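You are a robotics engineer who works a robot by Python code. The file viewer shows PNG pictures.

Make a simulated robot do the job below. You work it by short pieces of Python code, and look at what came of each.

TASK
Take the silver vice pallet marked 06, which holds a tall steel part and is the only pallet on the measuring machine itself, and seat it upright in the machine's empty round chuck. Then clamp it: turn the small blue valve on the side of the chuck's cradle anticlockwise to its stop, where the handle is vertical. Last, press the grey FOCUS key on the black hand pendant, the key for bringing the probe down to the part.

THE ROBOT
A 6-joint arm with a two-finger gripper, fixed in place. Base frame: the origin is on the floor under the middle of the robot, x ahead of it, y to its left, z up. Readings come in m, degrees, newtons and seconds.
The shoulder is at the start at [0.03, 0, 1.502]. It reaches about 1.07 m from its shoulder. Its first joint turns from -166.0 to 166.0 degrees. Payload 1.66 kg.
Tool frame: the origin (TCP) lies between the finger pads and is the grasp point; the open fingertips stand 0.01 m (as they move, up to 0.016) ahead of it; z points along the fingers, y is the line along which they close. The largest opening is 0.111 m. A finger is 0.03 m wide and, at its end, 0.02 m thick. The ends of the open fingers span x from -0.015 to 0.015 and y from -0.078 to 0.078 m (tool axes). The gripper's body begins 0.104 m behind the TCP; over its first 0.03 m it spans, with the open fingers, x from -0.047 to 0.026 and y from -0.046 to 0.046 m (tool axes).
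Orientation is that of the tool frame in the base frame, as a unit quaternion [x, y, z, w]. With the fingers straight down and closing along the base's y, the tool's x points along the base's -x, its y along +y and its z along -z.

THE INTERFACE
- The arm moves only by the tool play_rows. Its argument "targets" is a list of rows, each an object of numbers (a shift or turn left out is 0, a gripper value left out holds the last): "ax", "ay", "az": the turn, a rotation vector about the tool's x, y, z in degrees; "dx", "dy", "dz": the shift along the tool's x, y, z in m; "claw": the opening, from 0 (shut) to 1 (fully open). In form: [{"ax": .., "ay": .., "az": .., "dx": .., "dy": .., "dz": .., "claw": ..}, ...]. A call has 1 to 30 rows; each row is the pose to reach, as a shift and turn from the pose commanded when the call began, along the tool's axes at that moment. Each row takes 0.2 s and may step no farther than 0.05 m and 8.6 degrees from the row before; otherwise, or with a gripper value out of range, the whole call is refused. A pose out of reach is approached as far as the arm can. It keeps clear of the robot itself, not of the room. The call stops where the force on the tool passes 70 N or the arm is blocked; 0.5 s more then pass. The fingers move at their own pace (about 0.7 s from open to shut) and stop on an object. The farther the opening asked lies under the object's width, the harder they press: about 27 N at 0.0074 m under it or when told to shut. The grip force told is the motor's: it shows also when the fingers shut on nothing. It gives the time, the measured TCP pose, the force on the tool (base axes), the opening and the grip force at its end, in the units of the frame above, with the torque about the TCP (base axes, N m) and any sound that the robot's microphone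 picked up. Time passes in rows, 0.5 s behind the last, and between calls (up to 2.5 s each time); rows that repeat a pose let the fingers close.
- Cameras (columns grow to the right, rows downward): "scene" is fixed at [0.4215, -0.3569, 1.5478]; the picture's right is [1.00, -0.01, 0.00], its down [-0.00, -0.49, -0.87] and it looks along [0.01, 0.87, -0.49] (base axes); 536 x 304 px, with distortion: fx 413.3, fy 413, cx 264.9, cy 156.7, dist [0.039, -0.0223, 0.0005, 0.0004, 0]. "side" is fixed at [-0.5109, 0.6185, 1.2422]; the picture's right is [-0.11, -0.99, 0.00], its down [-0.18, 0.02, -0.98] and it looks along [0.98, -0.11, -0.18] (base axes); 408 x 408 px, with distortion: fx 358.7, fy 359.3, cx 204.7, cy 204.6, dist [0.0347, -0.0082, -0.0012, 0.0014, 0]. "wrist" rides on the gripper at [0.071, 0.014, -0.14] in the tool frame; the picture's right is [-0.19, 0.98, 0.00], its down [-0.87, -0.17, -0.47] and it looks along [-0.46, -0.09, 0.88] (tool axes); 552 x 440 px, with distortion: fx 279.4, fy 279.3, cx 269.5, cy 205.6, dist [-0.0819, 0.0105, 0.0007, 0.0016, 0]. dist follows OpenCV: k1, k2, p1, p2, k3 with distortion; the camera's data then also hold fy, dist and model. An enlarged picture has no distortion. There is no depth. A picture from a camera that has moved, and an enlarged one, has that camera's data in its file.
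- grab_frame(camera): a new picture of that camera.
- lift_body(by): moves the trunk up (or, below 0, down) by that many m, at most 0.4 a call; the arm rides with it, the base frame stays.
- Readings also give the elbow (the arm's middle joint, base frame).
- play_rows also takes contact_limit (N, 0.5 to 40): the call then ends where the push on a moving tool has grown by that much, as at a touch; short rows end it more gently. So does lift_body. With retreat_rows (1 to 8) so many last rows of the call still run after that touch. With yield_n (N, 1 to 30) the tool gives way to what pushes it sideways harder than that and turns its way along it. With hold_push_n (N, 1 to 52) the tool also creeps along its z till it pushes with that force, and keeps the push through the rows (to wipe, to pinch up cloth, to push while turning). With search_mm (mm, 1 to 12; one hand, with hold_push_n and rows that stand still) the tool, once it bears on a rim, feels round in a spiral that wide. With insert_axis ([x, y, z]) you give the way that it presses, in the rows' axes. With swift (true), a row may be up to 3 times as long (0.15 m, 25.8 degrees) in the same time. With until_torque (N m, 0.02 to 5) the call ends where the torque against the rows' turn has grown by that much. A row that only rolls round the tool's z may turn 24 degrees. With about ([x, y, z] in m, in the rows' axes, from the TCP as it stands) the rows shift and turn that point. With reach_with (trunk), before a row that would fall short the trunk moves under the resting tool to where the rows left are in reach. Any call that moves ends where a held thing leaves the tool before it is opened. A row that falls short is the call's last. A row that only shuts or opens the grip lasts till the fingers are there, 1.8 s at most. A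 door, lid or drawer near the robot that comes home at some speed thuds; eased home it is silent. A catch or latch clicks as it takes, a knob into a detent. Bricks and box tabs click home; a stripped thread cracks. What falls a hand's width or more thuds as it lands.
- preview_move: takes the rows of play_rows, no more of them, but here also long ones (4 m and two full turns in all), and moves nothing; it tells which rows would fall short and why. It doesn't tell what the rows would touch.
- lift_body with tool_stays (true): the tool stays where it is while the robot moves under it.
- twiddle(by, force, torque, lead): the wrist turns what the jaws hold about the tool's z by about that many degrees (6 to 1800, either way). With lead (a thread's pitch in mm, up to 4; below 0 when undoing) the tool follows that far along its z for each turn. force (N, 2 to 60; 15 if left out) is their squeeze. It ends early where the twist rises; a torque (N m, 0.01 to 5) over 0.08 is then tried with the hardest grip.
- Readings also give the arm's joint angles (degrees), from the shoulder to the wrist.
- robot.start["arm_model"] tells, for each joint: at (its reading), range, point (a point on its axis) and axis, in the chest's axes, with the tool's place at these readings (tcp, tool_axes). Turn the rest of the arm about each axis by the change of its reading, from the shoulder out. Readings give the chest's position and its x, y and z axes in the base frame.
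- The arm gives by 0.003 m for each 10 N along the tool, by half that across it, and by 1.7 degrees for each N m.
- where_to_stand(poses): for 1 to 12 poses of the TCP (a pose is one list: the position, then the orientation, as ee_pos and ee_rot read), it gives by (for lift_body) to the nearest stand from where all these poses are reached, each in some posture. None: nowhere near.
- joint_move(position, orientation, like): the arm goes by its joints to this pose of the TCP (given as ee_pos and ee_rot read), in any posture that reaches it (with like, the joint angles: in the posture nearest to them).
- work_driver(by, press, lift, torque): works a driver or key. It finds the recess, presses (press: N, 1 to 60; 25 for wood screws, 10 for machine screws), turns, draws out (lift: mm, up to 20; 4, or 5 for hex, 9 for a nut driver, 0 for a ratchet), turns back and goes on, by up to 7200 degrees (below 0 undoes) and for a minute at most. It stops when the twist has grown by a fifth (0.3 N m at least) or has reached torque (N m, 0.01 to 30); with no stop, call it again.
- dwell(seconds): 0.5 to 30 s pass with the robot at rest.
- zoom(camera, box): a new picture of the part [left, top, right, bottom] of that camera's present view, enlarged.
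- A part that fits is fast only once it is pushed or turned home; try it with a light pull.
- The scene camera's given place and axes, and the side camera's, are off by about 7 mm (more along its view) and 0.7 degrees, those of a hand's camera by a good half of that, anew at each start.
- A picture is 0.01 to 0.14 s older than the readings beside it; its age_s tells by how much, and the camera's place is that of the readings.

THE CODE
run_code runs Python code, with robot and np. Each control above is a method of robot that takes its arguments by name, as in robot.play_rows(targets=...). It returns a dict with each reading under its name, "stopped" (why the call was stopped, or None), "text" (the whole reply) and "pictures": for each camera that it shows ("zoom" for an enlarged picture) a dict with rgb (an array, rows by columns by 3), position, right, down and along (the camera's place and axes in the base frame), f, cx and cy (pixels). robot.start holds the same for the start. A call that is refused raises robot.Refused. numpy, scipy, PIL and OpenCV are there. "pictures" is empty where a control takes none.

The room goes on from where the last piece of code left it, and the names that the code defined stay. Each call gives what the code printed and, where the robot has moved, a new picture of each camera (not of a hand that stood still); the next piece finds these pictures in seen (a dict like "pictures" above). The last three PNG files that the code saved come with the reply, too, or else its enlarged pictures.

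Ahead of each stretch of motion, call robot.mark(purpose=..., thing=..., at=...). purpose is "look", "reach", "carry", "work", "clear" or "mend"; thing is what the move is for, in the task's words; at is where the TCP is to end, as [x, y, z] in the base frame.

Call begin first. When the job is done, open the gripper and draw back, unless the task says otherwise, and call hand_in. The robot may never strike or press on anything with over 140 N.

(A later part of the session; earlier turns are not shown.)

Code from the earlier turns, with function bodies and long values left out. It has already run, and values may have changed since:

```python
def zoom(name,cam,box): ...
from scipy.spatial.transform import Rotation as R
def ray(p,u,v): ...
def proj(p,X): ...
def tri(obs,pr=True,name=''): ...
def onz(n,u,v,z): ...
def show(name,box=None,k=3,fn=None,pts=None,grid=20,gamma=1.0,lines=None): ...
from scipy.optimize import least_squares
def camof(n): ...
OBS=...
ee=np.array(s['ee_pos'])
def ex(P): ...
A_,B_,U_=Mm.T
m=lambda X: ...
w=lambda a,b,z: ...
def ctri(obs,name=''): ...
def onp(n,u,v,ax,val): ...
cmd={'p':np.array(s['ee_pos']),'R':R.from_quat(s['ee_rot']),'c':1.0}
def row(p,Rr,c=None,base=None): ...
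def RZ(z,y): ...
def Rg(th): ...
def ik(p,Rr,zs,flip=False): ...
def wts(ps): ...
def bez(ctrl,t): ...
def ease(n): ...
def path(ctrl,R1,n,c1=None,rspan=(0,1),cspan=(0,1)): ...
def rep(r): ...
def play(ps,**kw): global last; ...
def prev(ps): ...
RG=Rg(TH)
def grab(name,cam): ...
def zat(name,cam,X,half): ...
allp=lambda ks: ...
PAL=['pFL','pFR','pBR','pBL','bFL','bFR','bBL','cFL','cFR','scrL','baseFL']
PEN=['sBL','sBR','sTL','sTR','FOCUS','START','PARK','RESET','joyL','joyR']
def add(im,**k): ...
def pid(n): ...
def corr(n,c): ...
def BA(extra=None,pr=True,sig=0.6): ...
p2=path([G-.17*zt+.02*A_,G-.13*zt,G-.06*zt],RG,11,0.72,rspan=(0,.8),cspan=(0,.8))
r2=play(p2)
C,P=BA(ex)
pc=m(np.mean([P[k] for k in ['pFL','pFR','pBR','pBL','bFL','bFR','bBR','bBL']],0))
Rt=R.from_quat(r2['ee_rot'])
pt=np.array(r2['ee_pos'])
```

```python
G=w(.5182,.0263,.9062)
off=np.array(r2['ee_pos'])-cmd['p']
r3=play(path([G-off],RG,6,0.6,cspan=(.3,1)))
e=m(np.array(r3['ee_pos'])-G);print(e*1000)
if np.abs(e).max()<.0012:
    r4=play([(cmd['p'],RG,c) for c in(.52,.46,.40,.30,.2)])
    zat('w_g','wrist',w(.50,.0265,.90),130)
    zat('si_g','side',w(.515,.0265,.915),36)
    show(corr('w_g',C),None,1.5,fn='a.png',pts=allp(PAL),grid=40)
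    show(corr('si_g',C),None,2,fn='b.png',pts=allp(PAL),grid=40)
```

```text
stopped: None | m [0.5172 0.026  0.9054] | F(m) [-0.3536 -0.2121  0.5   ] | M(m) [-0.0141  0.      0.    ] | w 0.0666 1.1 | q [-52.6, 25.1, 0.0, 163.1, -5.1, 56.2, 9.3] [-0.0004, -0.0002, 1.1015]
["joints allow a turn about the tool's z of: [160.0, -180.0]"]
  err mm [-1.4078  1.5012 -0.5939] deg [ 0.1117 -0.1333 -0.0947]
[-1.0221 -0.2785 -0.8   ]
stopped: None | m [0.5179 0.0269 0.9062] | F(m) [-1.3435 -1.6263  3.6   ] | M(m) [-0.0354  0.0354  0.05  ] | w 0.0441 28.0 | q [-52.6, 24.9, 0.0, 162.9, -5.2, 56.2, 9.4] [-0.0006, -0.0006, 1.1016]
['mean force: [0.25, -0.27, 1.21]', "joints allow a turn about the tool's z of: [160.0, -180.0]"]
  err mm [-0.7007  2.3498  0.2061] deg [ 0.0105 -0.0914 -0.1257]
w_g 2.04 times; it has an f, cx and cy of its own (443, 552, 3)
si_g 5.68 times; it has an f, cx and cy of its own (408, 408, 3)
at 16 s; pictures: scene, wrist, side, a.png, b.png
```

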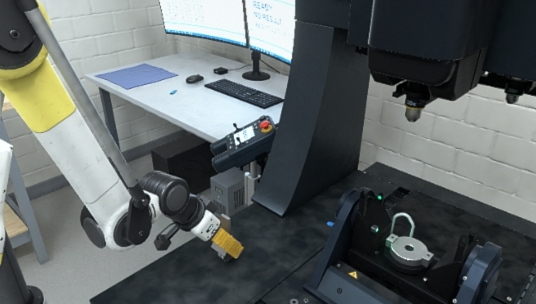

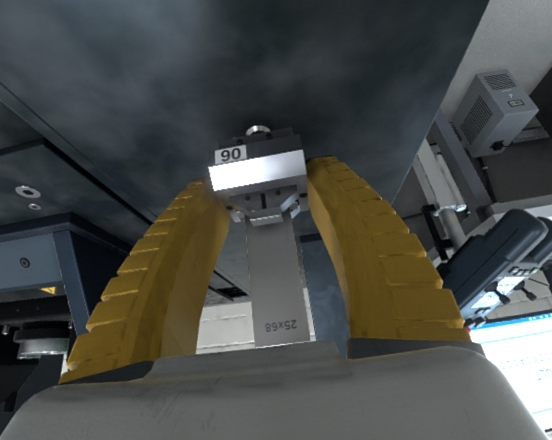

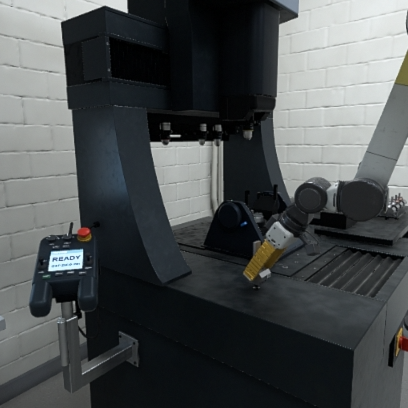

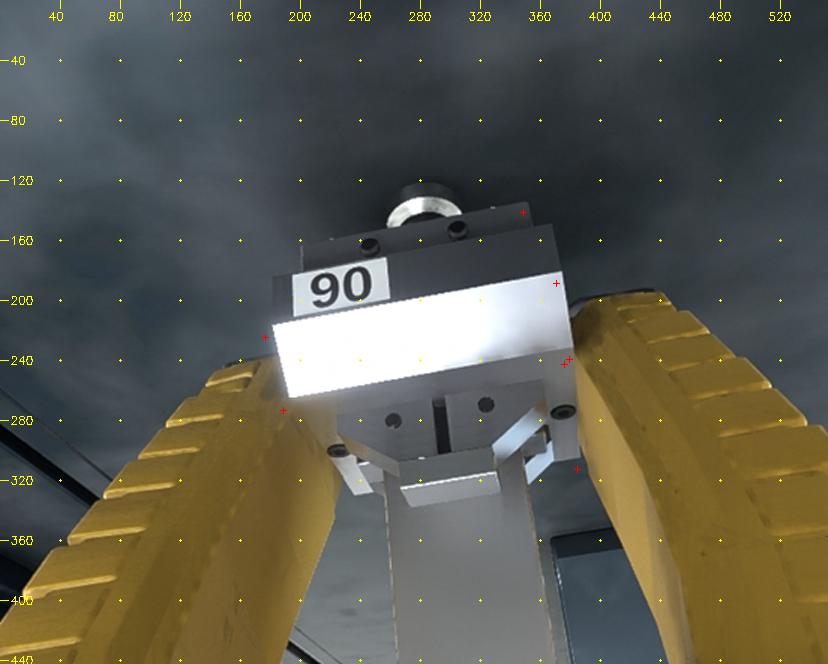

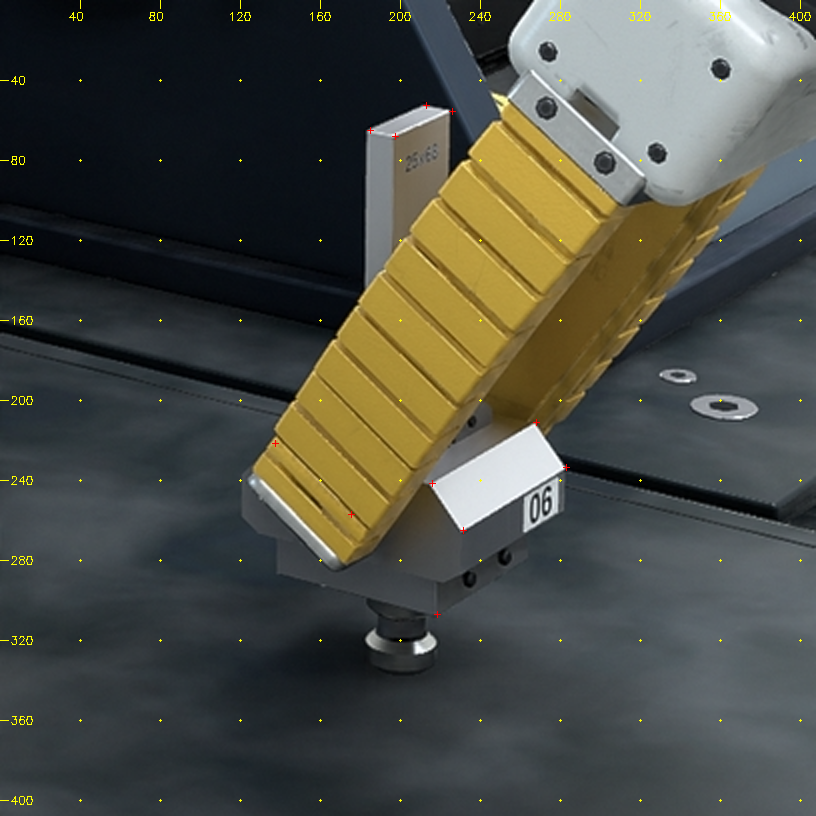

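```python
HOV=w(.727,-.3055,1.034)
robot.mark(purpose='carry',thing='vice pallet 06 into the round chuck',at=w(.727,-.304,.9945).tolist())
pc_=path([cmd['p']+[0,0,.12],w(.515,.0,1.07),w(.50,-.22,1.04),w(.55,-.335,1.04),w(.62,-.3055,1.04),HOV],RG,24)
for p in pc_: print(m(p[0]),np.round(ik(p[0],p[1],1.1015)))
ok=all((q[0]<.60 or abs(q[1]+.305)<.012+max(0,.665-q[0])) for q in [m(p[0]) for p in pc_]);print(ok)
if prev(pc_).startswith('every') and ok:
    r5=play(pc_)
    zat('w_h','wrist',w(.715,-.304,1.0),130)
    zat('si_h','side',w(.727,-.304,1.035),36)
    zat('sc_h','scene',w(.727,-.304,.995),50)
    show(corr('w_h',C),None,2,fn='a.png',pts=allp(['lugR','pinR']),gamma=.8)
    show(corr('si_h',C),None,2.5,fn='b.png',pts=allp(['lugR','pinR']),gamma=.8)
    show(corr('sc_h',C),None,2.5,fn='c.png',pts=allp(['lugR','pinR']),gamma=.8)
```

```text
[0.5186 0.0244 0.9159] [-52.  22. 160.  -5.  56.   9.]
[0.5185 0.024  0.9292] [-52.  20. 157.  -5.  56.   9.]
[0.5184 0.0225 0.9456] [-52.  16. 153.  -5.  56.   8.]
[0.5181 0.0187 0.9645] [-51.  12. 149.  -4.  56.   8.]
[0.5175 0.0106 0.9847] [-50.   8. 144.  -3.  56.   6.]
[ 0.5169 -0.004   1.0036] [-48.   5. 140.  -2.  56.   3.]
[ 0.5166 -0.0251  1.0184] [-44.   3. 136.   0.  56.  -1.]
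[ 0.5169 -0.0504  1.0287] [-40.   1. 134.   3.  56.  -6.]
[ 0.5182 -0.0783  1.0355] [-36.   1. 132.   6.  56. -11.]
[ 0.5206 -0.1074  1.0398] [-32.   2. 131.   9.  57. -16.]
[ 0.5243 -0.1373  1.0422] [-27.   3. 131.  12.  58. -21.]
[ 0.5297 -0.1674  1.0434] [-23.   5. 130.  14.  59. -26.]
[ 0.5371 -0.197   1.0436] [-20.   8. 130.  16.  60. -29.]
[ 0.5471 -0.2255  1.0431] [-17.  11. 129.  18.  60. -33.]
[ 0.5603 -0.252   1.0422] [-15.  14. 129.  19.  61. -35.]
[ 0.5776 -0.2747  1.041 ] [-14.  18. 127.  19.  61. -36.]
[ 0.599  -0.2917  1.0398] [-13.  21. 126.  20.  62. -37.]
[ 0.6228 -0.3016  1.0387] [-14.  25. 125.  19.  61. -36.]
[ 0.6463 -0.3058  1.0377] [-15.  28. 123.  19.  61. -35.]
[ 0.6681 -0.3068  1.0368] [-16.  30. 122.  18.  61. -34.]
[ 0.6873 -0.3065  1.036 ] [-17.  32. 120.  18.  61. -33.]
[ 0.7038 -0.3059  1.0352] [-17.  34. 119.  17.  60. -32.]
[ 0.7171 -0.3056  1.0345] [-18.  36. 118.  17.  60. -32.]
[ 0.727  -0.3055  1.034 ] [-18.  37. 117.  17.  60. -31.]
True
every row is in reach
stopped: None | m [ 0.7268 -0.3046  1.034 ] | F(m) [ 0.2828  0.4243 -5.9   ] | M(m) [0.   0.   0.01] | w 0.0437 26.8 | q [-18.5, 37.3, 0.0, 117.8, 16.7, 60.1, -31.0] [-0.0002, -0.0003, 1.1015]
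["joints allow a turn about the tool's z of: [200.0, -140.0]"]
  err mm [-0.2357  0.8784  0.    ] deg [ 0.0042  0.2671 -0.017 ]
w_h 2.01 times; it has an f, cx and cy of its own (443, 552, 3)
si_h 5.68 times; it has an f, cx and cy of its own (408, 408, 3)
sc_h 5.38 times; it has an f, cx and cy of its own (306, 536, 3)
at 21 s; pictures: scene, wrist, side, a.png, b.png, c.png
```

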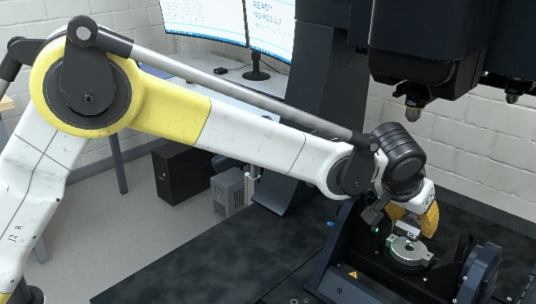

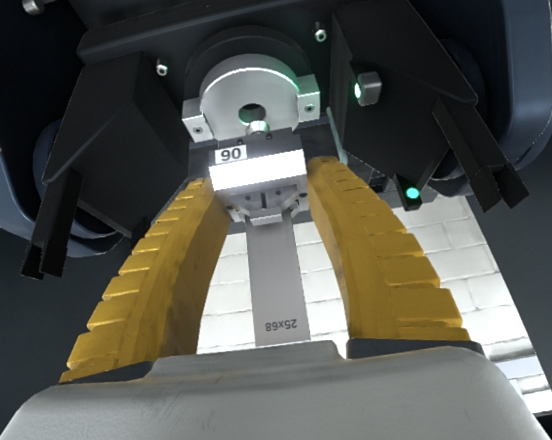

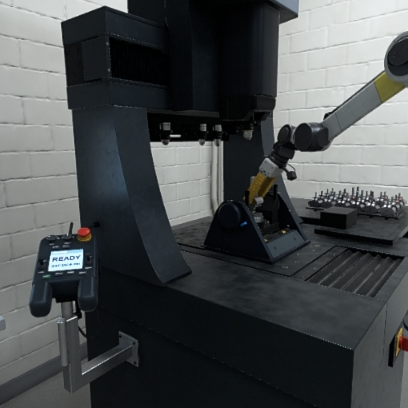

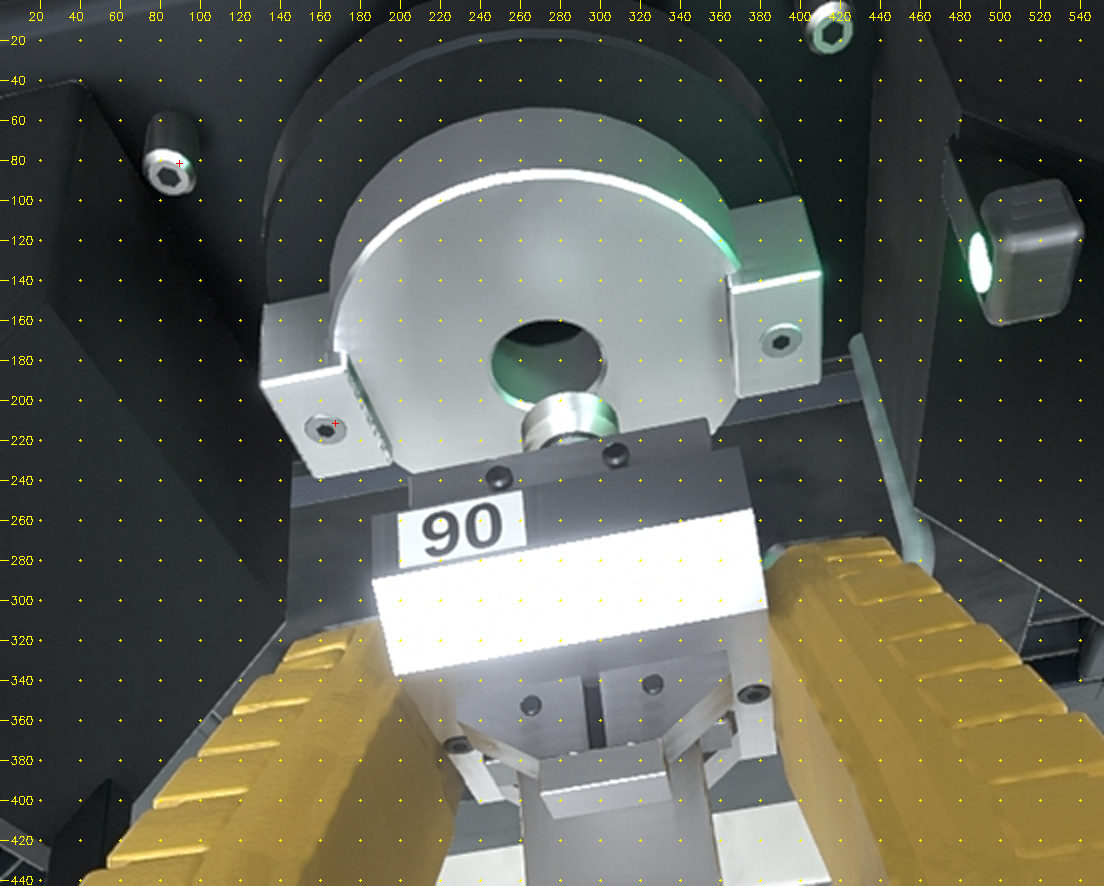

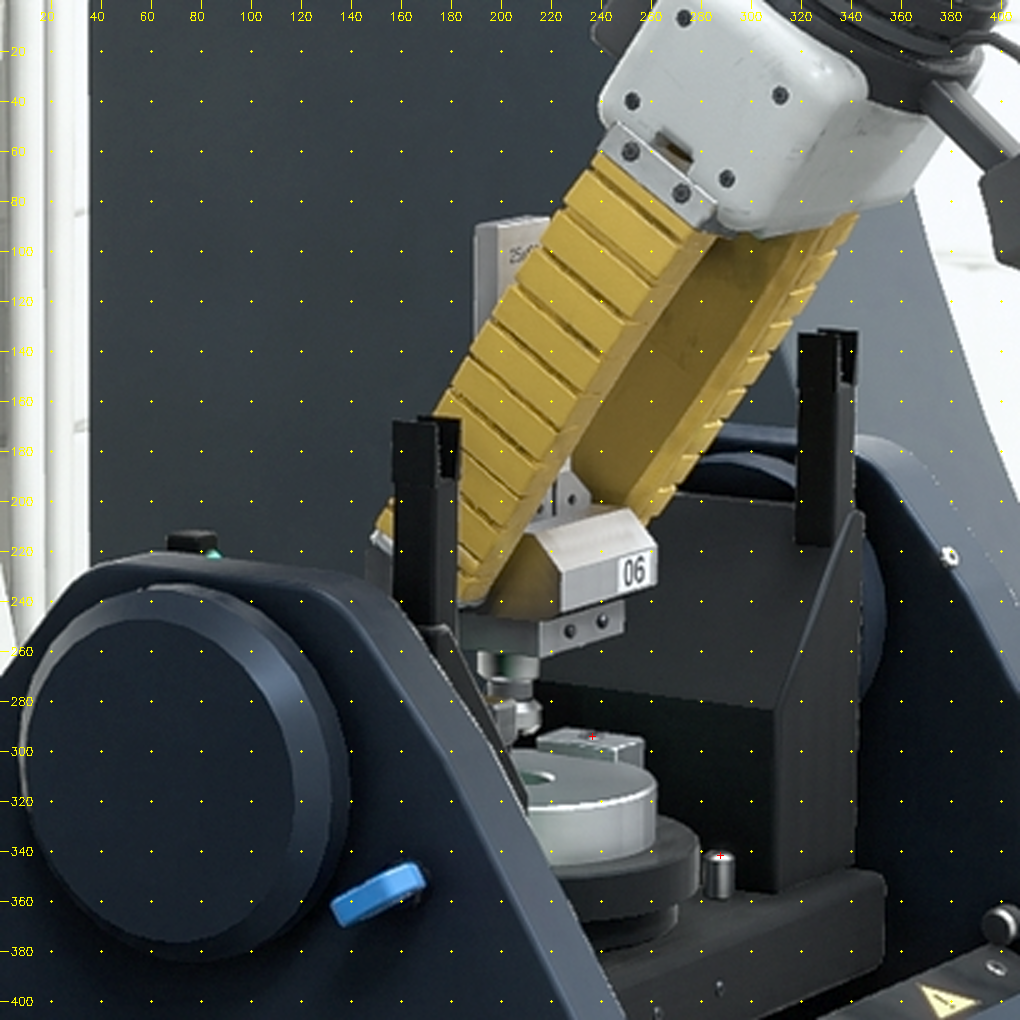

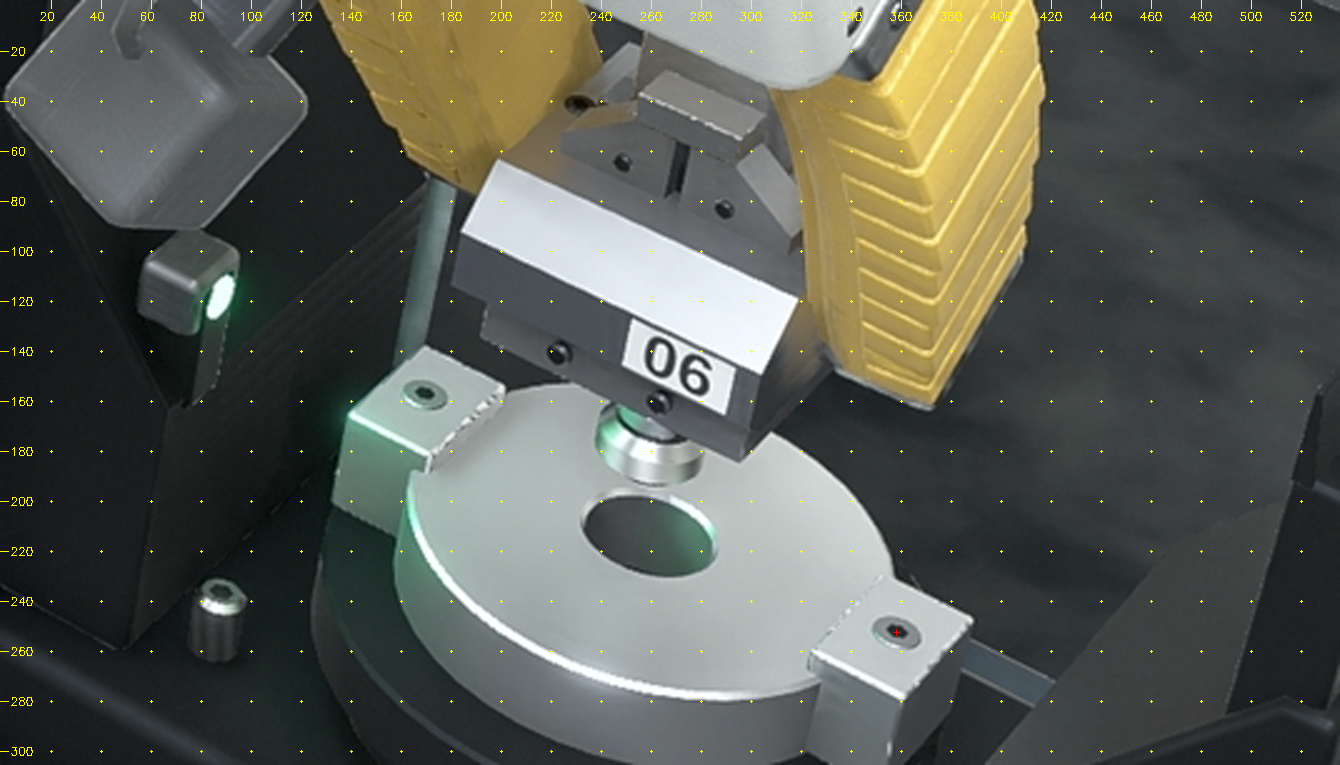

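```python
add('w_h',lugR=(162.7,215),lugL=(390.5,170.7),pinR=(84.7,88),pinL=(415.5,16.5),hcFL=(375.7,254.3),hcFR=(186,289),hbFL=(383,303.3),hbFR=(197,337.3),hbaseFL=(353.7,209))
add('sc_h',lugL=(169.3,157),pinL=(88.7,236),hcFL=(184,92),hcFR=(303,149.3),hbFL=(199,63),hbFR=(318.5,119))
add('si_h',lugR=(236.5,293.5),hcFL=(224,228),hcFR=(262.3,218.7),hbFL=(212.7,212.7),hbFR=(251.5,203.5),hbaseFL=(215,262))
C,P=BA(ex,pr=False)
for k in C: print(k if isinstance(k,str) else 'pose',C[k][:3]*1000,np.degrees(C[k][3:]))
for n in ['lugR','lugL','pinR','pinL','hcFL','hcFR','hbFL','hbFR','hbaseFL','FOCUS','bFL']: print(n,m(P[n]),[round(float(np.linalg.norm(proj(corr(o[0],C),P[n])[0]-o[1:])),1) for o in OBS[n]])
pc0=np.mean([P[k] for k in ['pFL','pFR','pBR','pBL','bFL','bFR','bBR','bBL']],0);pc0[2]=P['baseFL'][2]
MOD={k:P[k]-pc0 for k in PAL+['bBR']}
def fitpal(obs,x0):
    def f(x): return np.concatenate([proj(corr(im,C),x[:3]+R.from_rotvec(x[3:]).apply(MOD[k]))[0]-[u,v] for k,im,u,v in obs])
    so=least_squares(f,np.r_[x0,0,0,0]);print('res',np.round(so.fun,1));return so.x
obs=[(k,*o) for k in ['cFL','cFR','bFL','bFR','baseFL'] for o in OBS['h'+k]]+[('pBL','si_h',189.7,89.3),('pFL','si_h',198.7,89.7),('bBL','w_h',388,377),('bBR','w_h',239,401)]
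x=fitpal(obs,HOV-[0,0,.027]);Rp=R.from_rotvec(x[3:])
print('base',m(x[:3]),'tilt',m(np.degrees(x[3:])),'spigot',m(x[:3]+Rp.apply([0,0,-.0245])))
Hc=(P['lugR']+P['lugL'])/2-[0,0,.0038];print('hole',m(Hc))
circ=lambda c,r:np.array([c+[r*np.cos(t),r*np.sin(t),0] for t in np.linspace(0,2*np.pi,40)])
L=[circ(Hc,.0095),circ(x[:3]+Rp.apply([0,0,-.0245]),.0082),circ(Hc,.036)]
show(corr('w_h',C),[200,130,350,260],6,fn='a.png',lines=L)
show(corr('sc_h',C),[200,140,320,250],6,fn='b.png',lines=L)
show(corr('si_h',C),[170,240,280,340],6,fn='c.png',lines=L)
```

```text
scene [-1.8262 -0.1787  3.3548] [-0.0587  0.6808  0.3448]
side [ 2.2718 -0.1197 -4.9063] [ 0.2378 -0.0132  0.5667]
wrist [ 2.187   2.5067 -0.862 ] [-0.1273  0.1833 -0.0595]
pose [ 0.471  -0.088  -0.2299] [-0.0702 -0.0033 -0.0217]
pose [-0.5245  0.2005  0.5638] [-0.0391  0.0076 -0.0108]
pose [-0.2072  0.2922 -0.0166] [ 0.0074  0.0246 -0.0138]
pose [ 0.3119 -0.3332 -0.236 ] [ 0.0855 -0.0046  0.0402]
lugR [ 0.7256 -0.3448  0.9713] [0.0, 0.3, 0.3, 0.3]
lugL [ 0.726  -0.2668  0.9712] [0.3, 0.2]
pinR [ 0.6955 -0.3593  0.9409] [0.6, 0.1, 0.7, 0.4]
pinL [ 0.6958 -0.2531  0.9413] [0.0, 0.0]
hcFL [ 0.6975 -0.2794  1.0268] [0.1, 0.1, 0.5]
hcFR [ 0.6973 -0.3264  1.0267] [0.3, 0.3, 0.6]
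hbFL [ 0.7058 -0.2795  1.0355] [0.3, 0.3, 0.5]
hbFR [ 0.7055 -0.3265  1.0358] [0.2, 0.2, 0.8]
hbaseFL [ 0.7051 -0.2821  1.0043] [0.2, 0.4]
FOCUS [0.8472 0.3819 0.9331] [0.3, 0.5, 0.1, 0.3, 0.3]
bFL [0.4963 0.0499 0.9107] [0.5, 0.5, 0.3, 0.1, 0.2]
res [-0.   0.2  0.1 -0.2  0.3  0.4  0.1  0.3  0.6  0.2 -0.1 -0.6  0.6  0.8 -0.6 -0.3  0.3  0.1  0.5 -0.5  0.   0.2 -0.4 -0.6 -0.3 -0.1  0.5  0.4  0.4  0.6  0.6
  1.1 -0.2 -0.1 -0.2 -0. ]
base [ 0.7258 -0.303   1.004 ] tilt [0.0522 0.4502 0.0471] spigot [ 0.7256 -0.303   0.9795]
hole [ 0.7258 -0.3058  0.9675]
at 21 s; pictures: a.png, b.png, c.png
```

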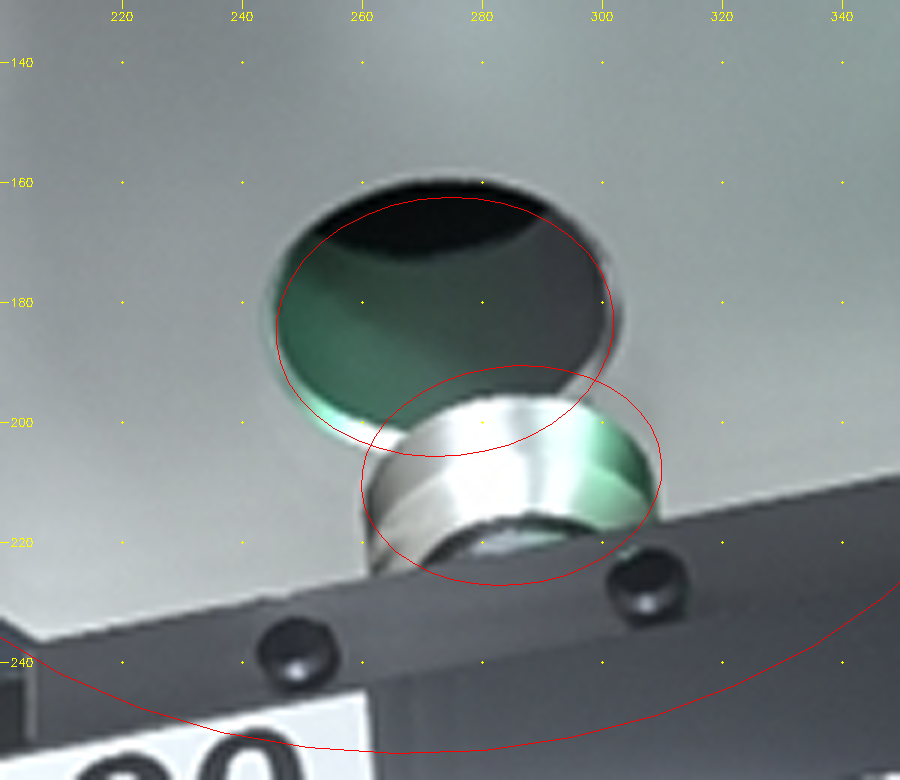

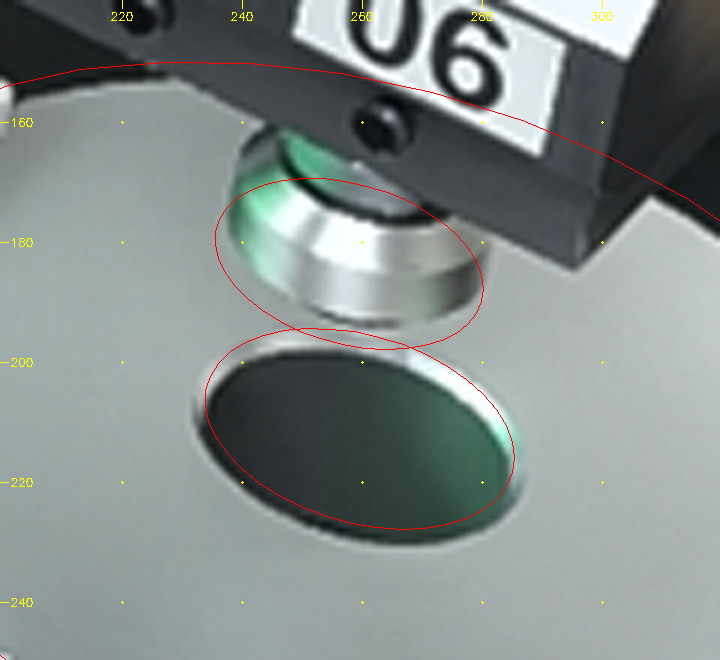

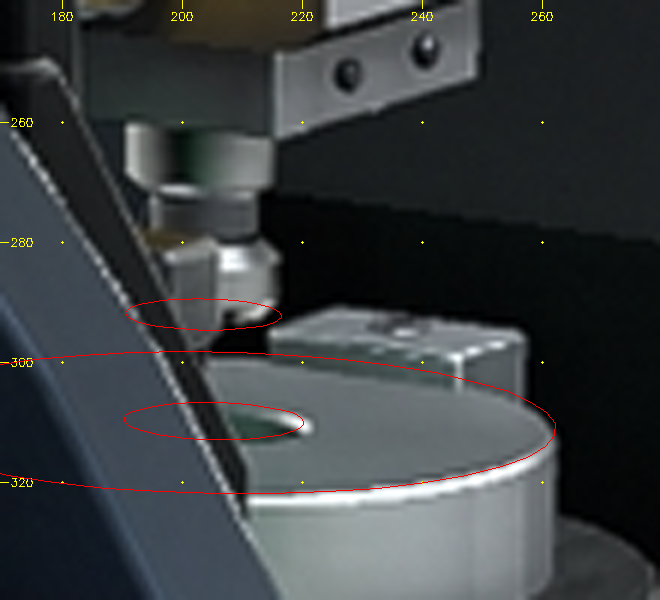

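```python
RG2=R.from_rotvec(-.35*B_,degrees=True)*RG
p0=cmd['p'].copy();lat=w(-.0002,-.0028,0)
ps=[(p0+lat*f+[0,0,-d],RG2) for f,d in [(.6,.002),(1,.004),(1,.007),(1,.010),(1,.013),(1,.017),(1,.021),(1,.025),(1,.029),(1,.032),(1,.0345),(1,.0365),(1,.038),(1,.0392),(1,.040)]]
r6=play(ps,contact_limit=9)
zat('w_s','wrist',w(.715,-.304,.98),130)
zat('si_s','side',w(.727,-.304,1.0),36)
zat('sc_s','scene',w(.727,-.304,.985),50)
show(corr('w_s',C),None,1.5,fn='a.png',gamma=.8,grid=40)
show(corr('si_s',C),None,2,fn='b.png',gamma=.8,grid=40)
show(corr('sc_s',C),None,2,fn='c.png',gamma=.8,grid=20,pts=[Hc-[0,0,.0007]+MOD[k] for k in ['cFL','cFR','bFL','bFR','baseFL']])
```

```text
stopped: stopped in row 15: the force on the tool changed by as much as was asked; the commanded pose now lies on the row's line, as far along as the tool got | m [ 0.7278 -0.3066  0.9952] | F(m) [-0.7778 -0.7778 -2.3   ] | M(m) [0.0849 0.0424 0.01  ] | w 0.0437 26.5 | q [-18.2, 40.4, 0.0, 122.6, 17.2, 60.0, -31.4] [-0.0003, -0.0003, 1.1015]
["joints allow a turn about the tool's z of: [200.0, -140.0]", "stopped in row 15: the force on the tool changed by as much as was asked; the commanded pose now lies on the row's line, as far along as the tool got"]
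w_s 2.03 times; it has an f, cx and cy of its own (443, 552, 3)
si_s 5.68 times; it has an f, cx and cy of its own (408, 408, 3)
sc_s 5.38 times; it has an f, cx and cy of its own (306, 536, 3)
at 25 s; pictures: scene, wrist, side, a.png, b.png, c.png
```

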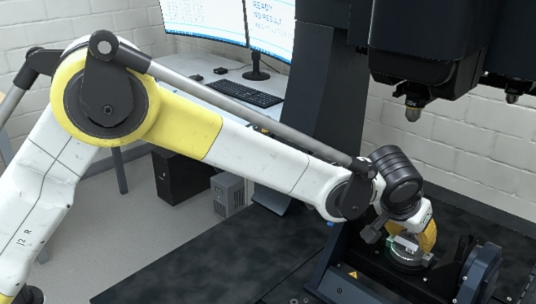

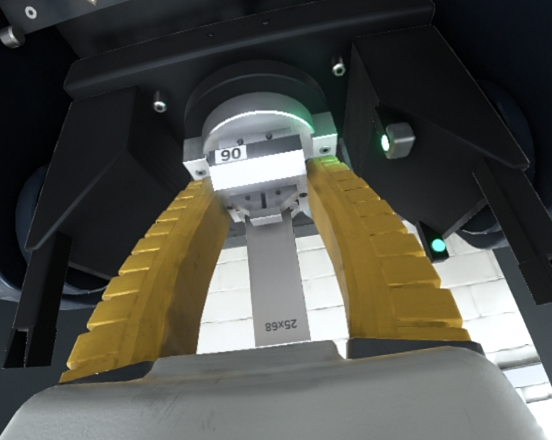

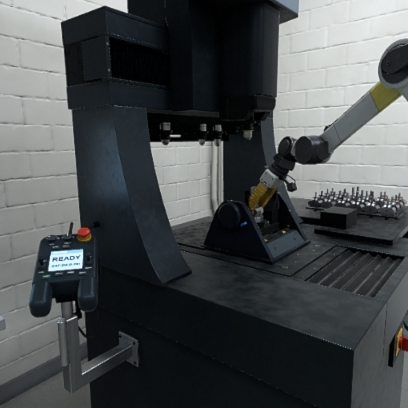

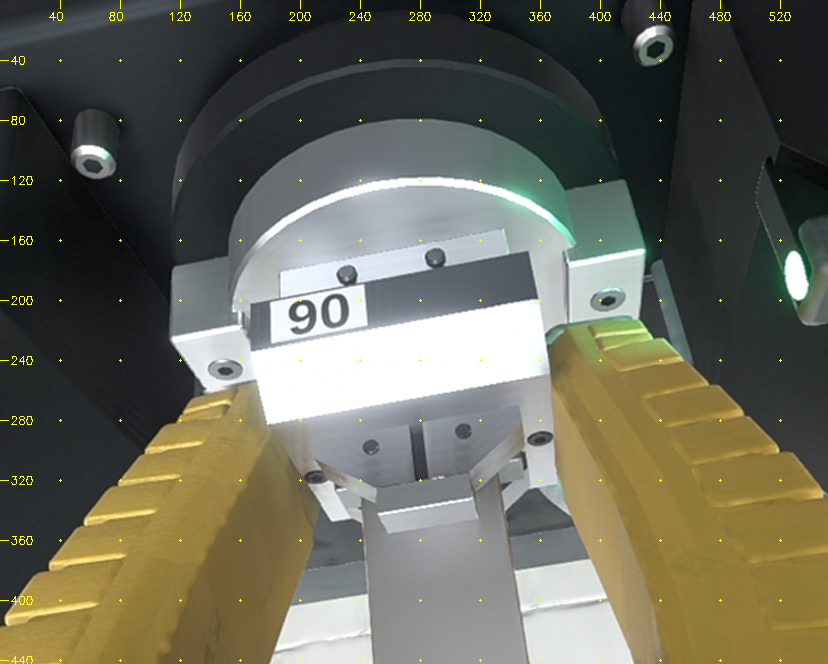

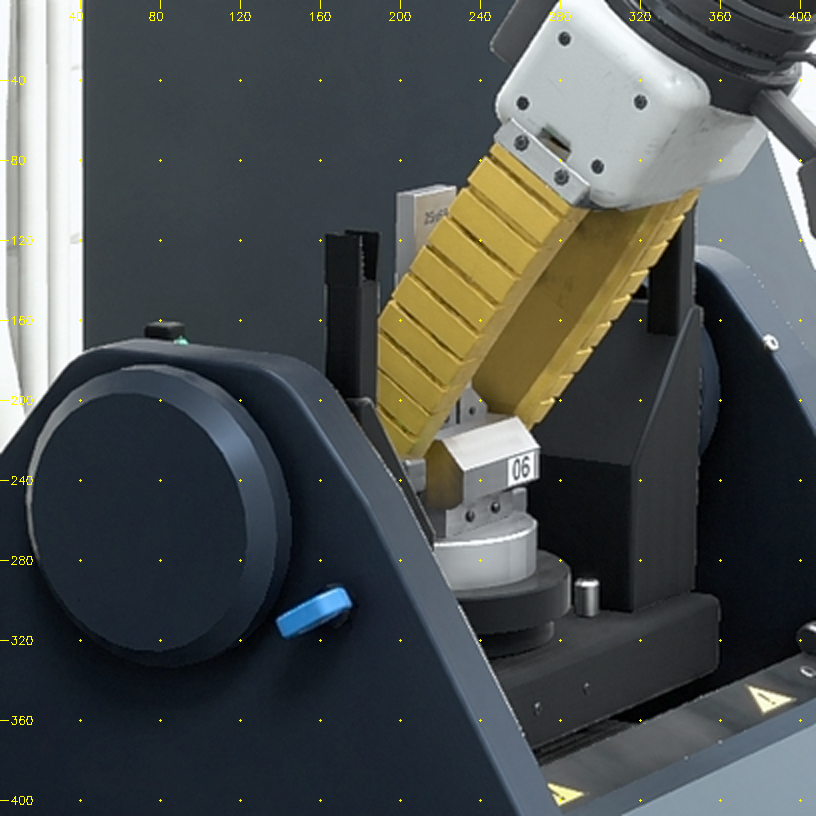

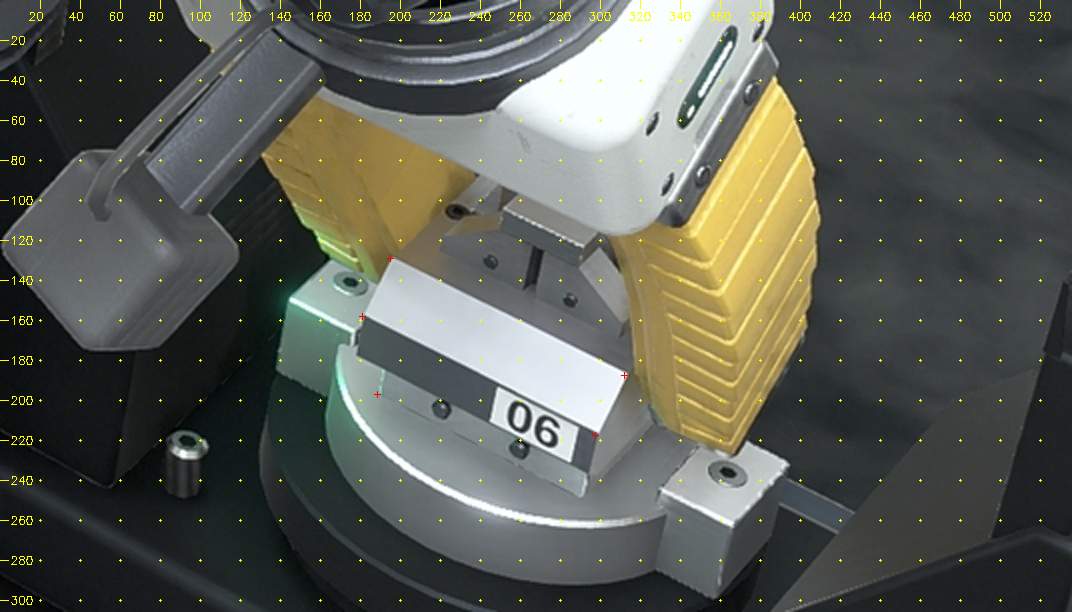

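```python
show('sc_val',[150,120,230,185],12,fn='a.png',grid=10,gamma=.7)
show('si_val',[135,170,215,240],12,fn='b.png',grid=10,gamma=.6)
show('si_s',[120,275,200,345],12,fn='c.png',grid=10,gamma=.6)
```

```text
at 25 s; pictures: a.png, b.png, c.png
```

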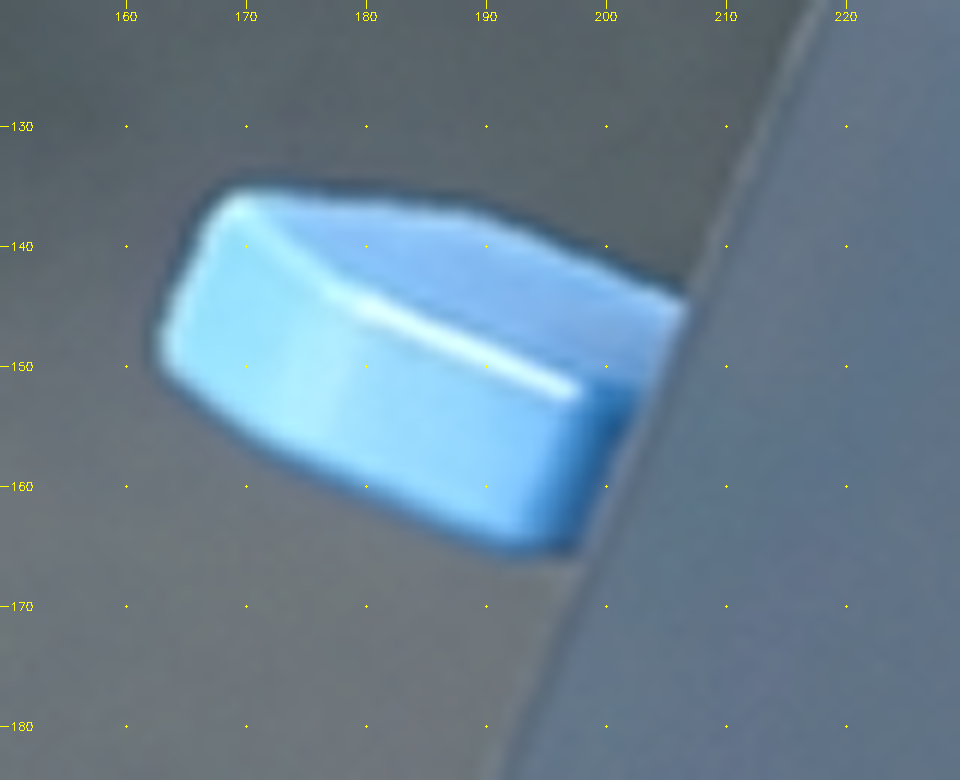

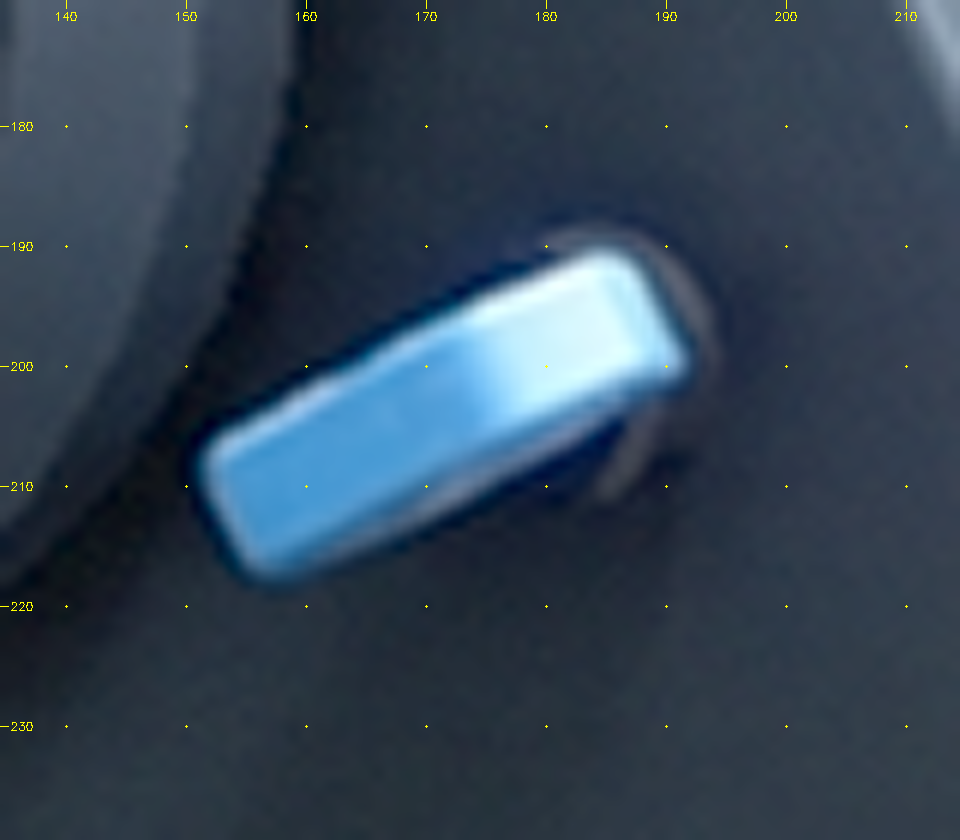

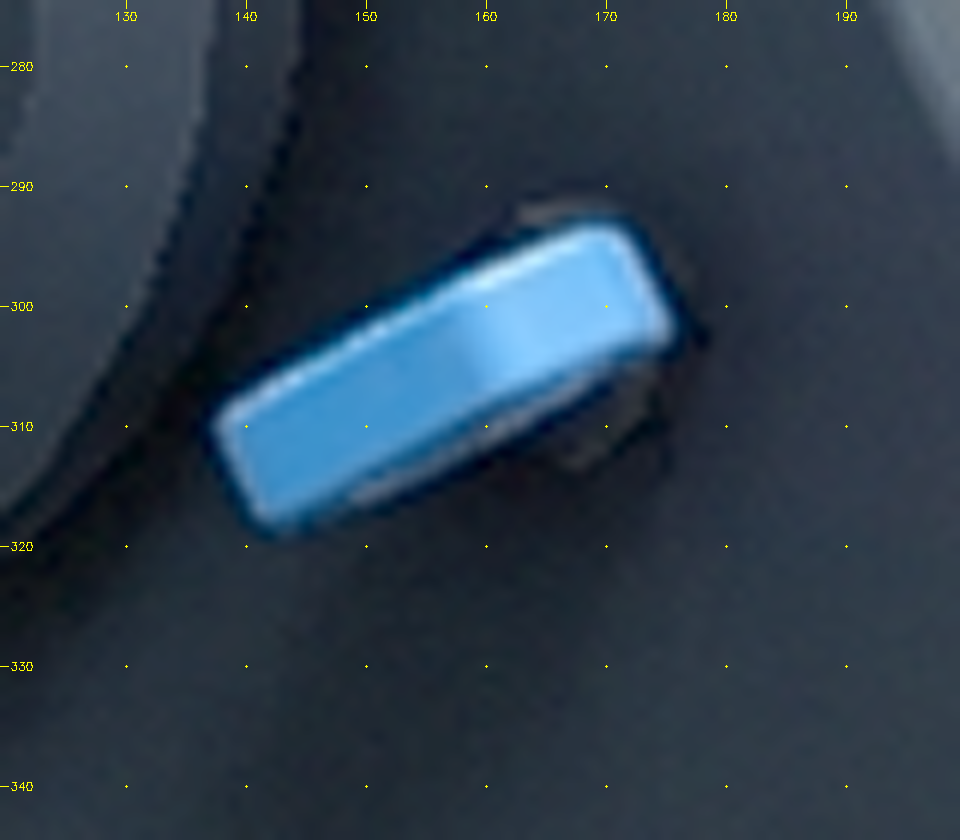

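```python
vof=ctri([('sc_val',169,135.5),('si_val',173,195.5)],'outer front top')
vob=ctri([('sc_val',188,137),('si_val',152,206.5)],'outer back top')
vif=ctri([('sc_val',199,152.5),('si_val',186,190)],'inner front top')
vifb=ctri([('sc_val',194,166),('si_val',192,200.5)],'inner front bot')
vofb=ctri([('sc_val',163,149),('si_val',178,207)],'outer front bot')
ck=ctri([('w_ch2',381,145),('si_2',223,183.5),('w_ch1',271,108)],'cheek foot outer')
bck=m(ck)[1]+.001
for uv in [(184,188.3),(194,198),(185,211)]: print('hub',onp('si_val',*uv,1,bck+.002))
for uv in [(145,258),(80,333),(138,290),(120,316),(74,183)]: print('cover base',onp('si_s',*uv,1,bck))
for d in (.01,.015,.02):
  print(d,[onp('si_s',*uv,1,bck+d)[[0,2]] for uv in [(123,262),(16,252),(66,195),(72,325)]])
for uv in [(158,186),(215,276),(272,395)]: print('cheek edge',onp('si_s',*uv,1,bck))
show('si_s',[0,150,260,400],4,fn='c.png',grid=20,gamma=.5)
```

```text
outer front top [ 0.6642 -0.1448  0.9808] [0.1 0.1]
outer back top [ 0.6771 -0.1447  0.9729] [0.3 0.3]
inner front top [ 0.6642 -0.1582  0.9809] [0.6 0.6]
inner front bot [ 0.661  -0.1586  0.976 ] [0. 0.]
outer front bot [ 0.6612 -0.1445  0.9755] [0.4 0.4]
cheek foot outer [ 0.5804 -0.1676  0.8696] [0.7 0.6 0.6]
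hub [ 0.6698 -0.1646  0.9803]
hub [ 0.6635 -0.1646  0.9759]
hub [ 0.669  -0.1646  0.9679]
cover base [ 0.6869 -0.1666  0.997 ]
cover base [ 0.7317 -0.1666  0.9461]
cover base [ 0.6914 -0.1666  0.9776]
cover base [ 0.7036 -0.1666  0.9605]
cover base [ 0.7362 -0.1666  1.0356]
0.01 [array([0.6953, 0.9954]), array([0.771 , 0.9919]), array([0.7349, 1.0301]), array([0.7305, 0.9532])]
0.015 [array([0.6921, 0.9967]), array([0.7673, 0.9932]), array([0.7315, 1.0312]), array([0.7271, 0.9547])]
0.02 [array([0.6888, 0.998 ]), array([0.7636, 0.9945]), array([0.728 , 1.0323]), array([0.7236, 0.9562])]
cheek edge [ 0.6786 -0.1666  1.0397]
cheek edge [ 0.6407 -0.1666  0.9925]
cheek edge [ 0.6033 -0.1666  0.93  ]
at 25 s; pictures: c.png
```

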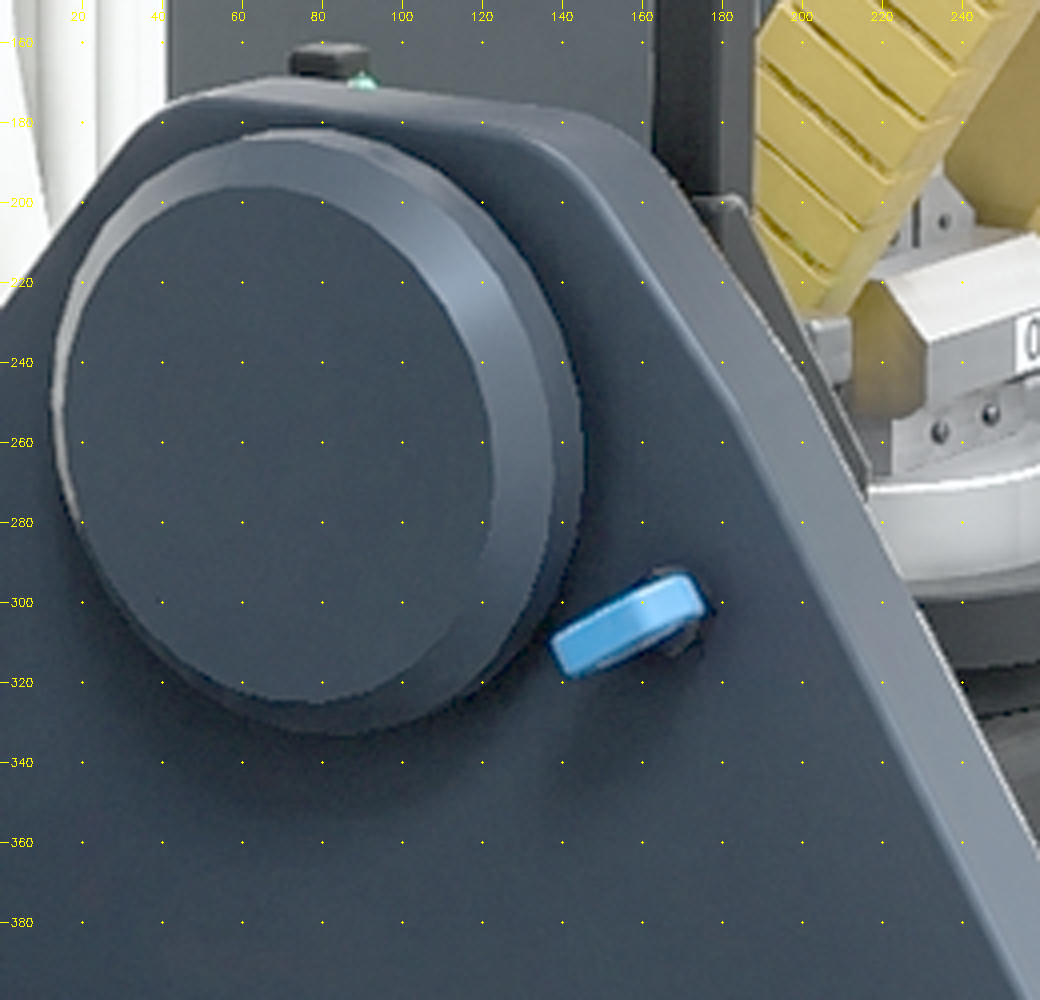

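```python
Rt=R.from_quat(r4['ee_rot']);pt=np.array(r4['ee_pos'])
for uv in [(124,241),(168,284),(127,233),(176,280)]:
    o,d=ray(corr('si_g',C),*uv);o=Rt.inv().apply(o-pt);d=Rt.inv().apply(d);print('tip',o+d*(.043-o[1])/d[1])
def boxpts(lo,hi,n=4): return np.array(np.meshgrid(*[np.linspace(l,h,n) for l,h in zip(lo,hi)])).reshape(3,-1).T
def handpts(c):
    g=c*.111/2*1.1;o=[]
    for z in np.linspace(.014,-.104,10):
        f=(.014-z)/.118;yi=g*(1-f)+.018*f
        o+=[[x,sg*y,z] for x in(-.016,.016) for y in(yi,yi+.021+.006*f) for sg in(1,-1)]
    return np.r_[o,boxpts([-.05,-.047,-.19],[.03,.047,-.104]),boxpts([.05,-.01,-.18],[.10,.04,-.125]),boxpts([-.06,-.06,-.31],[.06,.06,-.19])]
def dbox(X,lo,hi): return np.linalg.norm(np.maximum(np.maximum(np.array(lo)-X,X-np.array(hi)),0),axis=1)
OB={'table':([.237,-.8,0],[1.2,.155,.857]),'postL':([.685,-.215,.9],[.702,-.195,1.076]),'postR':([.685,-.417,.9],[.702,-.397,1.076]),
 'blockL':([.683,-.247,.9],[.77,-.19,1.005]),'blockR':([.683,-.42,.9],[.77,-.368,.985]),'part':([.722,-.319,1.0],[.73,-.293,1.073]),'head':([.64,-.37,1.29],[1,-.16,2]),'probe':([.69,-.30,1.235],[.76,-.225,1.3])}
for i,(a,z) in enumerate([(.57,.9),(.59,.935),(.61,.965),(.63,1.0),(.65,1.025),(.67,1.045)]): OB[f'cheek{i}']=([a,-.19,.85],[.88,-.166,z])
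for i,(a,z) in enumerate([(.725,.90),(.755,.95),(.785,1.03),(.82,1.15),(.86,1.5)]): OB[f'col{i}']=([a,.04,.85],[1.2,.16,z])
def clear(ps,c0=None):
    c=cmd['c'] if c0 is None else c0
    for p in ps:
        if len(p)>2 and p[2] is not None: c=p[2]
        X=m(p[1].apply(handpts(c))+p[0]);d={k:dbox(X,*b).min() for k,b in OB.items()};k=sorted(d,key=d.get)[:2]
        print(m(p[0]),round(c,2),[(j,round(d[j]*1000)) for j in k],np.round(ik(p[0],p[1],1.1015)))
def Rv(ang):
    t=np.radians(ang);return RZ(-B_,-(np.sin(t)*A_+np.cos(t)*U_))
V=w(.669,-.1445,.9742)
save=dict(cmd);z6=cmd['R'].as_matrix()[:,2];cmd['c']=.56
VP=V+.04*B_
pv=path([cmd['p']-.09*z6,w(.62,-.32,1.12),w(.57,-.22,1.08),w(.60,-.08,1.04),w(.669,-.07,.98),VP],Rv(30),28,.22,rspan=(.2,.92),cspan=(.35,.8))
clear(pv);prev(pv+[(V-.004*B_,Rv(30)),(V-.004*B_,Rv(95))])
print(max(np.degrees((a[1].inv()*b[1]).magnitude()) for a,b in zip(pv[:-1],pv[1:])))
cmd.update(save)
```

```text
tip [-0.0124  0.043   0.0053]
tip [0.0147 0.043  0.0044]
tip [-0.0135  0.043   0.001 ]
tip [ 0.0164  0.043  -0.0002]
[ 0.7245 -0.3066  1.    ] 0.56 [('blockL', 4), ('blockR', 6)] [-18.  40. 122.  17.  60. -32.]
[ 0.7201 -0.3067  1.0062] 0.56 [('blockL', 4), ('blockR', 6)] [-18.  39. 122.  17.  60. -32.]
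[ 0.7145 -0.3068  1.0136] 0.56 [('blockL', 5), ('blockR', 10)] [-18.  37. 121.  18.  60. -32.]
[ 0.7079 -0.3069  1.0222] 0.56 [('blockL', 5), ('blockR', 17)] [-17.  36. 121.  18.  60. -32.]
[ 0.7    -0.3067  1.0315] 0.56 [('blockL', 8), ('part', 20)] [-17.  34. 120.  18.  60. -33.]
[ 0.691  -0.3059  1.0413] 0.56 [('blockL', 16), ('part', 23)] [-17.  32. 119.  18.  60. -33.]
[ 0.6806 -0.304   1.0513] 0.56 [('blockL', 27), ('part', 28)] [-16.  30. 119.  18.  61. -33.]
[ 0.669  -0.3002  1.0608] 0.56 [('postL', 30), ('part', 36)] [-18.  28. 118.  13.  60. -32.]
[ 0.6566 -0.2936  1.0691] 0.56 [('postL', 26), ('head', 31)] [-20.  25. 117.   5.  60. -29.]
[ 0.6443 -0.2835  1.075 ] 0.56 [('postL', 26), ('head', 27)] [-23.  23. 117.  -3.  60. -25.]
[ 0.6333 -0.2701  1.0778] 0.55 [('head', 26), ('postL', 33)] [-27.  21. 117. -12.  62. -21.]
[ 0.6246 -0.2544  1.0778] 0.52 [('head', 23), ('cheek4', 31)] [-31.  20. 118. -20.  64. -17.]
[ 0.6182 -0.2375  1.0755] 0.48 [('head', 22), ('cheek4', 24)] [-35.  21. 120. -28.  68. -13.]
[ 0.6141 -0.22    1.0714] 0.45 [('cheek4', 23), ('cheek3', 33)] [-39.  22. 122. -36.  72. -10.]
[ 0.612  -0.2025  1.0661] 0.41 [('cheek4', 26), ('cheek3', 26)] [-43.  25. 125. -43.  77.  -9.]
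[ 0.6116 -0.1854  1.0598] 0.38 [('cheek3', 19), ('cheek4', 26)] [-47.  28. 127. -49.  82.  -8.]
[ 0.6127 -0.1689  1.0528] 0.34 [('cheek3', 18), ('cheek4', 24)] [-50.  32. 130. -55.  87.  -9.]
[ 0.6153 -0.1533  1.0451] 0.31 [('cheek3', 23), ('cheek4', 26)] [-53.  36. 132. -60.  92. -11.]
[ 0.6191 -0.1388  1.0371] 0.27 [('cheek4', 22), ('cheek3', 27)] [-56.  41. 135. -65.  96. -13.]
[ 0.6241 -0.1257  1.0287] 0.24 [('cheek4', 27), ('cheek5', 27)] [-57.  46. 137. -70.  99. -16.]
[ 0.63   -0.1142  1.0202] 0.22 [('cheek5', 35), ('cheek4', 37)] [-59.  51. 138. -76. 102. -19.]
[ 0.6367 -0.1047  1.0115] 0.22 [('cheek5', 44), ('cheek4', 45)] [-60.  55. 139. -80. 104. -23.]
[ 0.6439 -0.0974  1.0029] 0.22 [('cheek4', 53), ('cheek5', 53)] [-61.  60. 140. -85. 105. -26.]
[ 0.6514 -0.0928  0.9945] 0.22 [('col2', 52), ('col0', 53)] [-61.  64. 141. -89. 106. -29.]
[ 0.6587 -0.0915  0.9866] 0.22 [('col1', 42), ('col2', 44)] [-61.  66. 140. -90. 106. -30.]
[ 0.6647 -0.0938  0.9801] 0.22 [('col1', 33), ('col0', 38)] [-60.  67. 140. -90. 105. -30.]
[ 0.6682 -0.099   0.9759] 0.22 [('col1', 28), ('col0', 32)] [-60.  68. 140. -90. 105. -30.]
[ 0.669  -0.1045  0.9742] 0.22 [('col1', 27), ('col0', 30)] [-59.  68. 140. -90. 104. -30.]
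every row is in reach
6.996227895545081
at 25 s; pictures: scene, wrist, side
```

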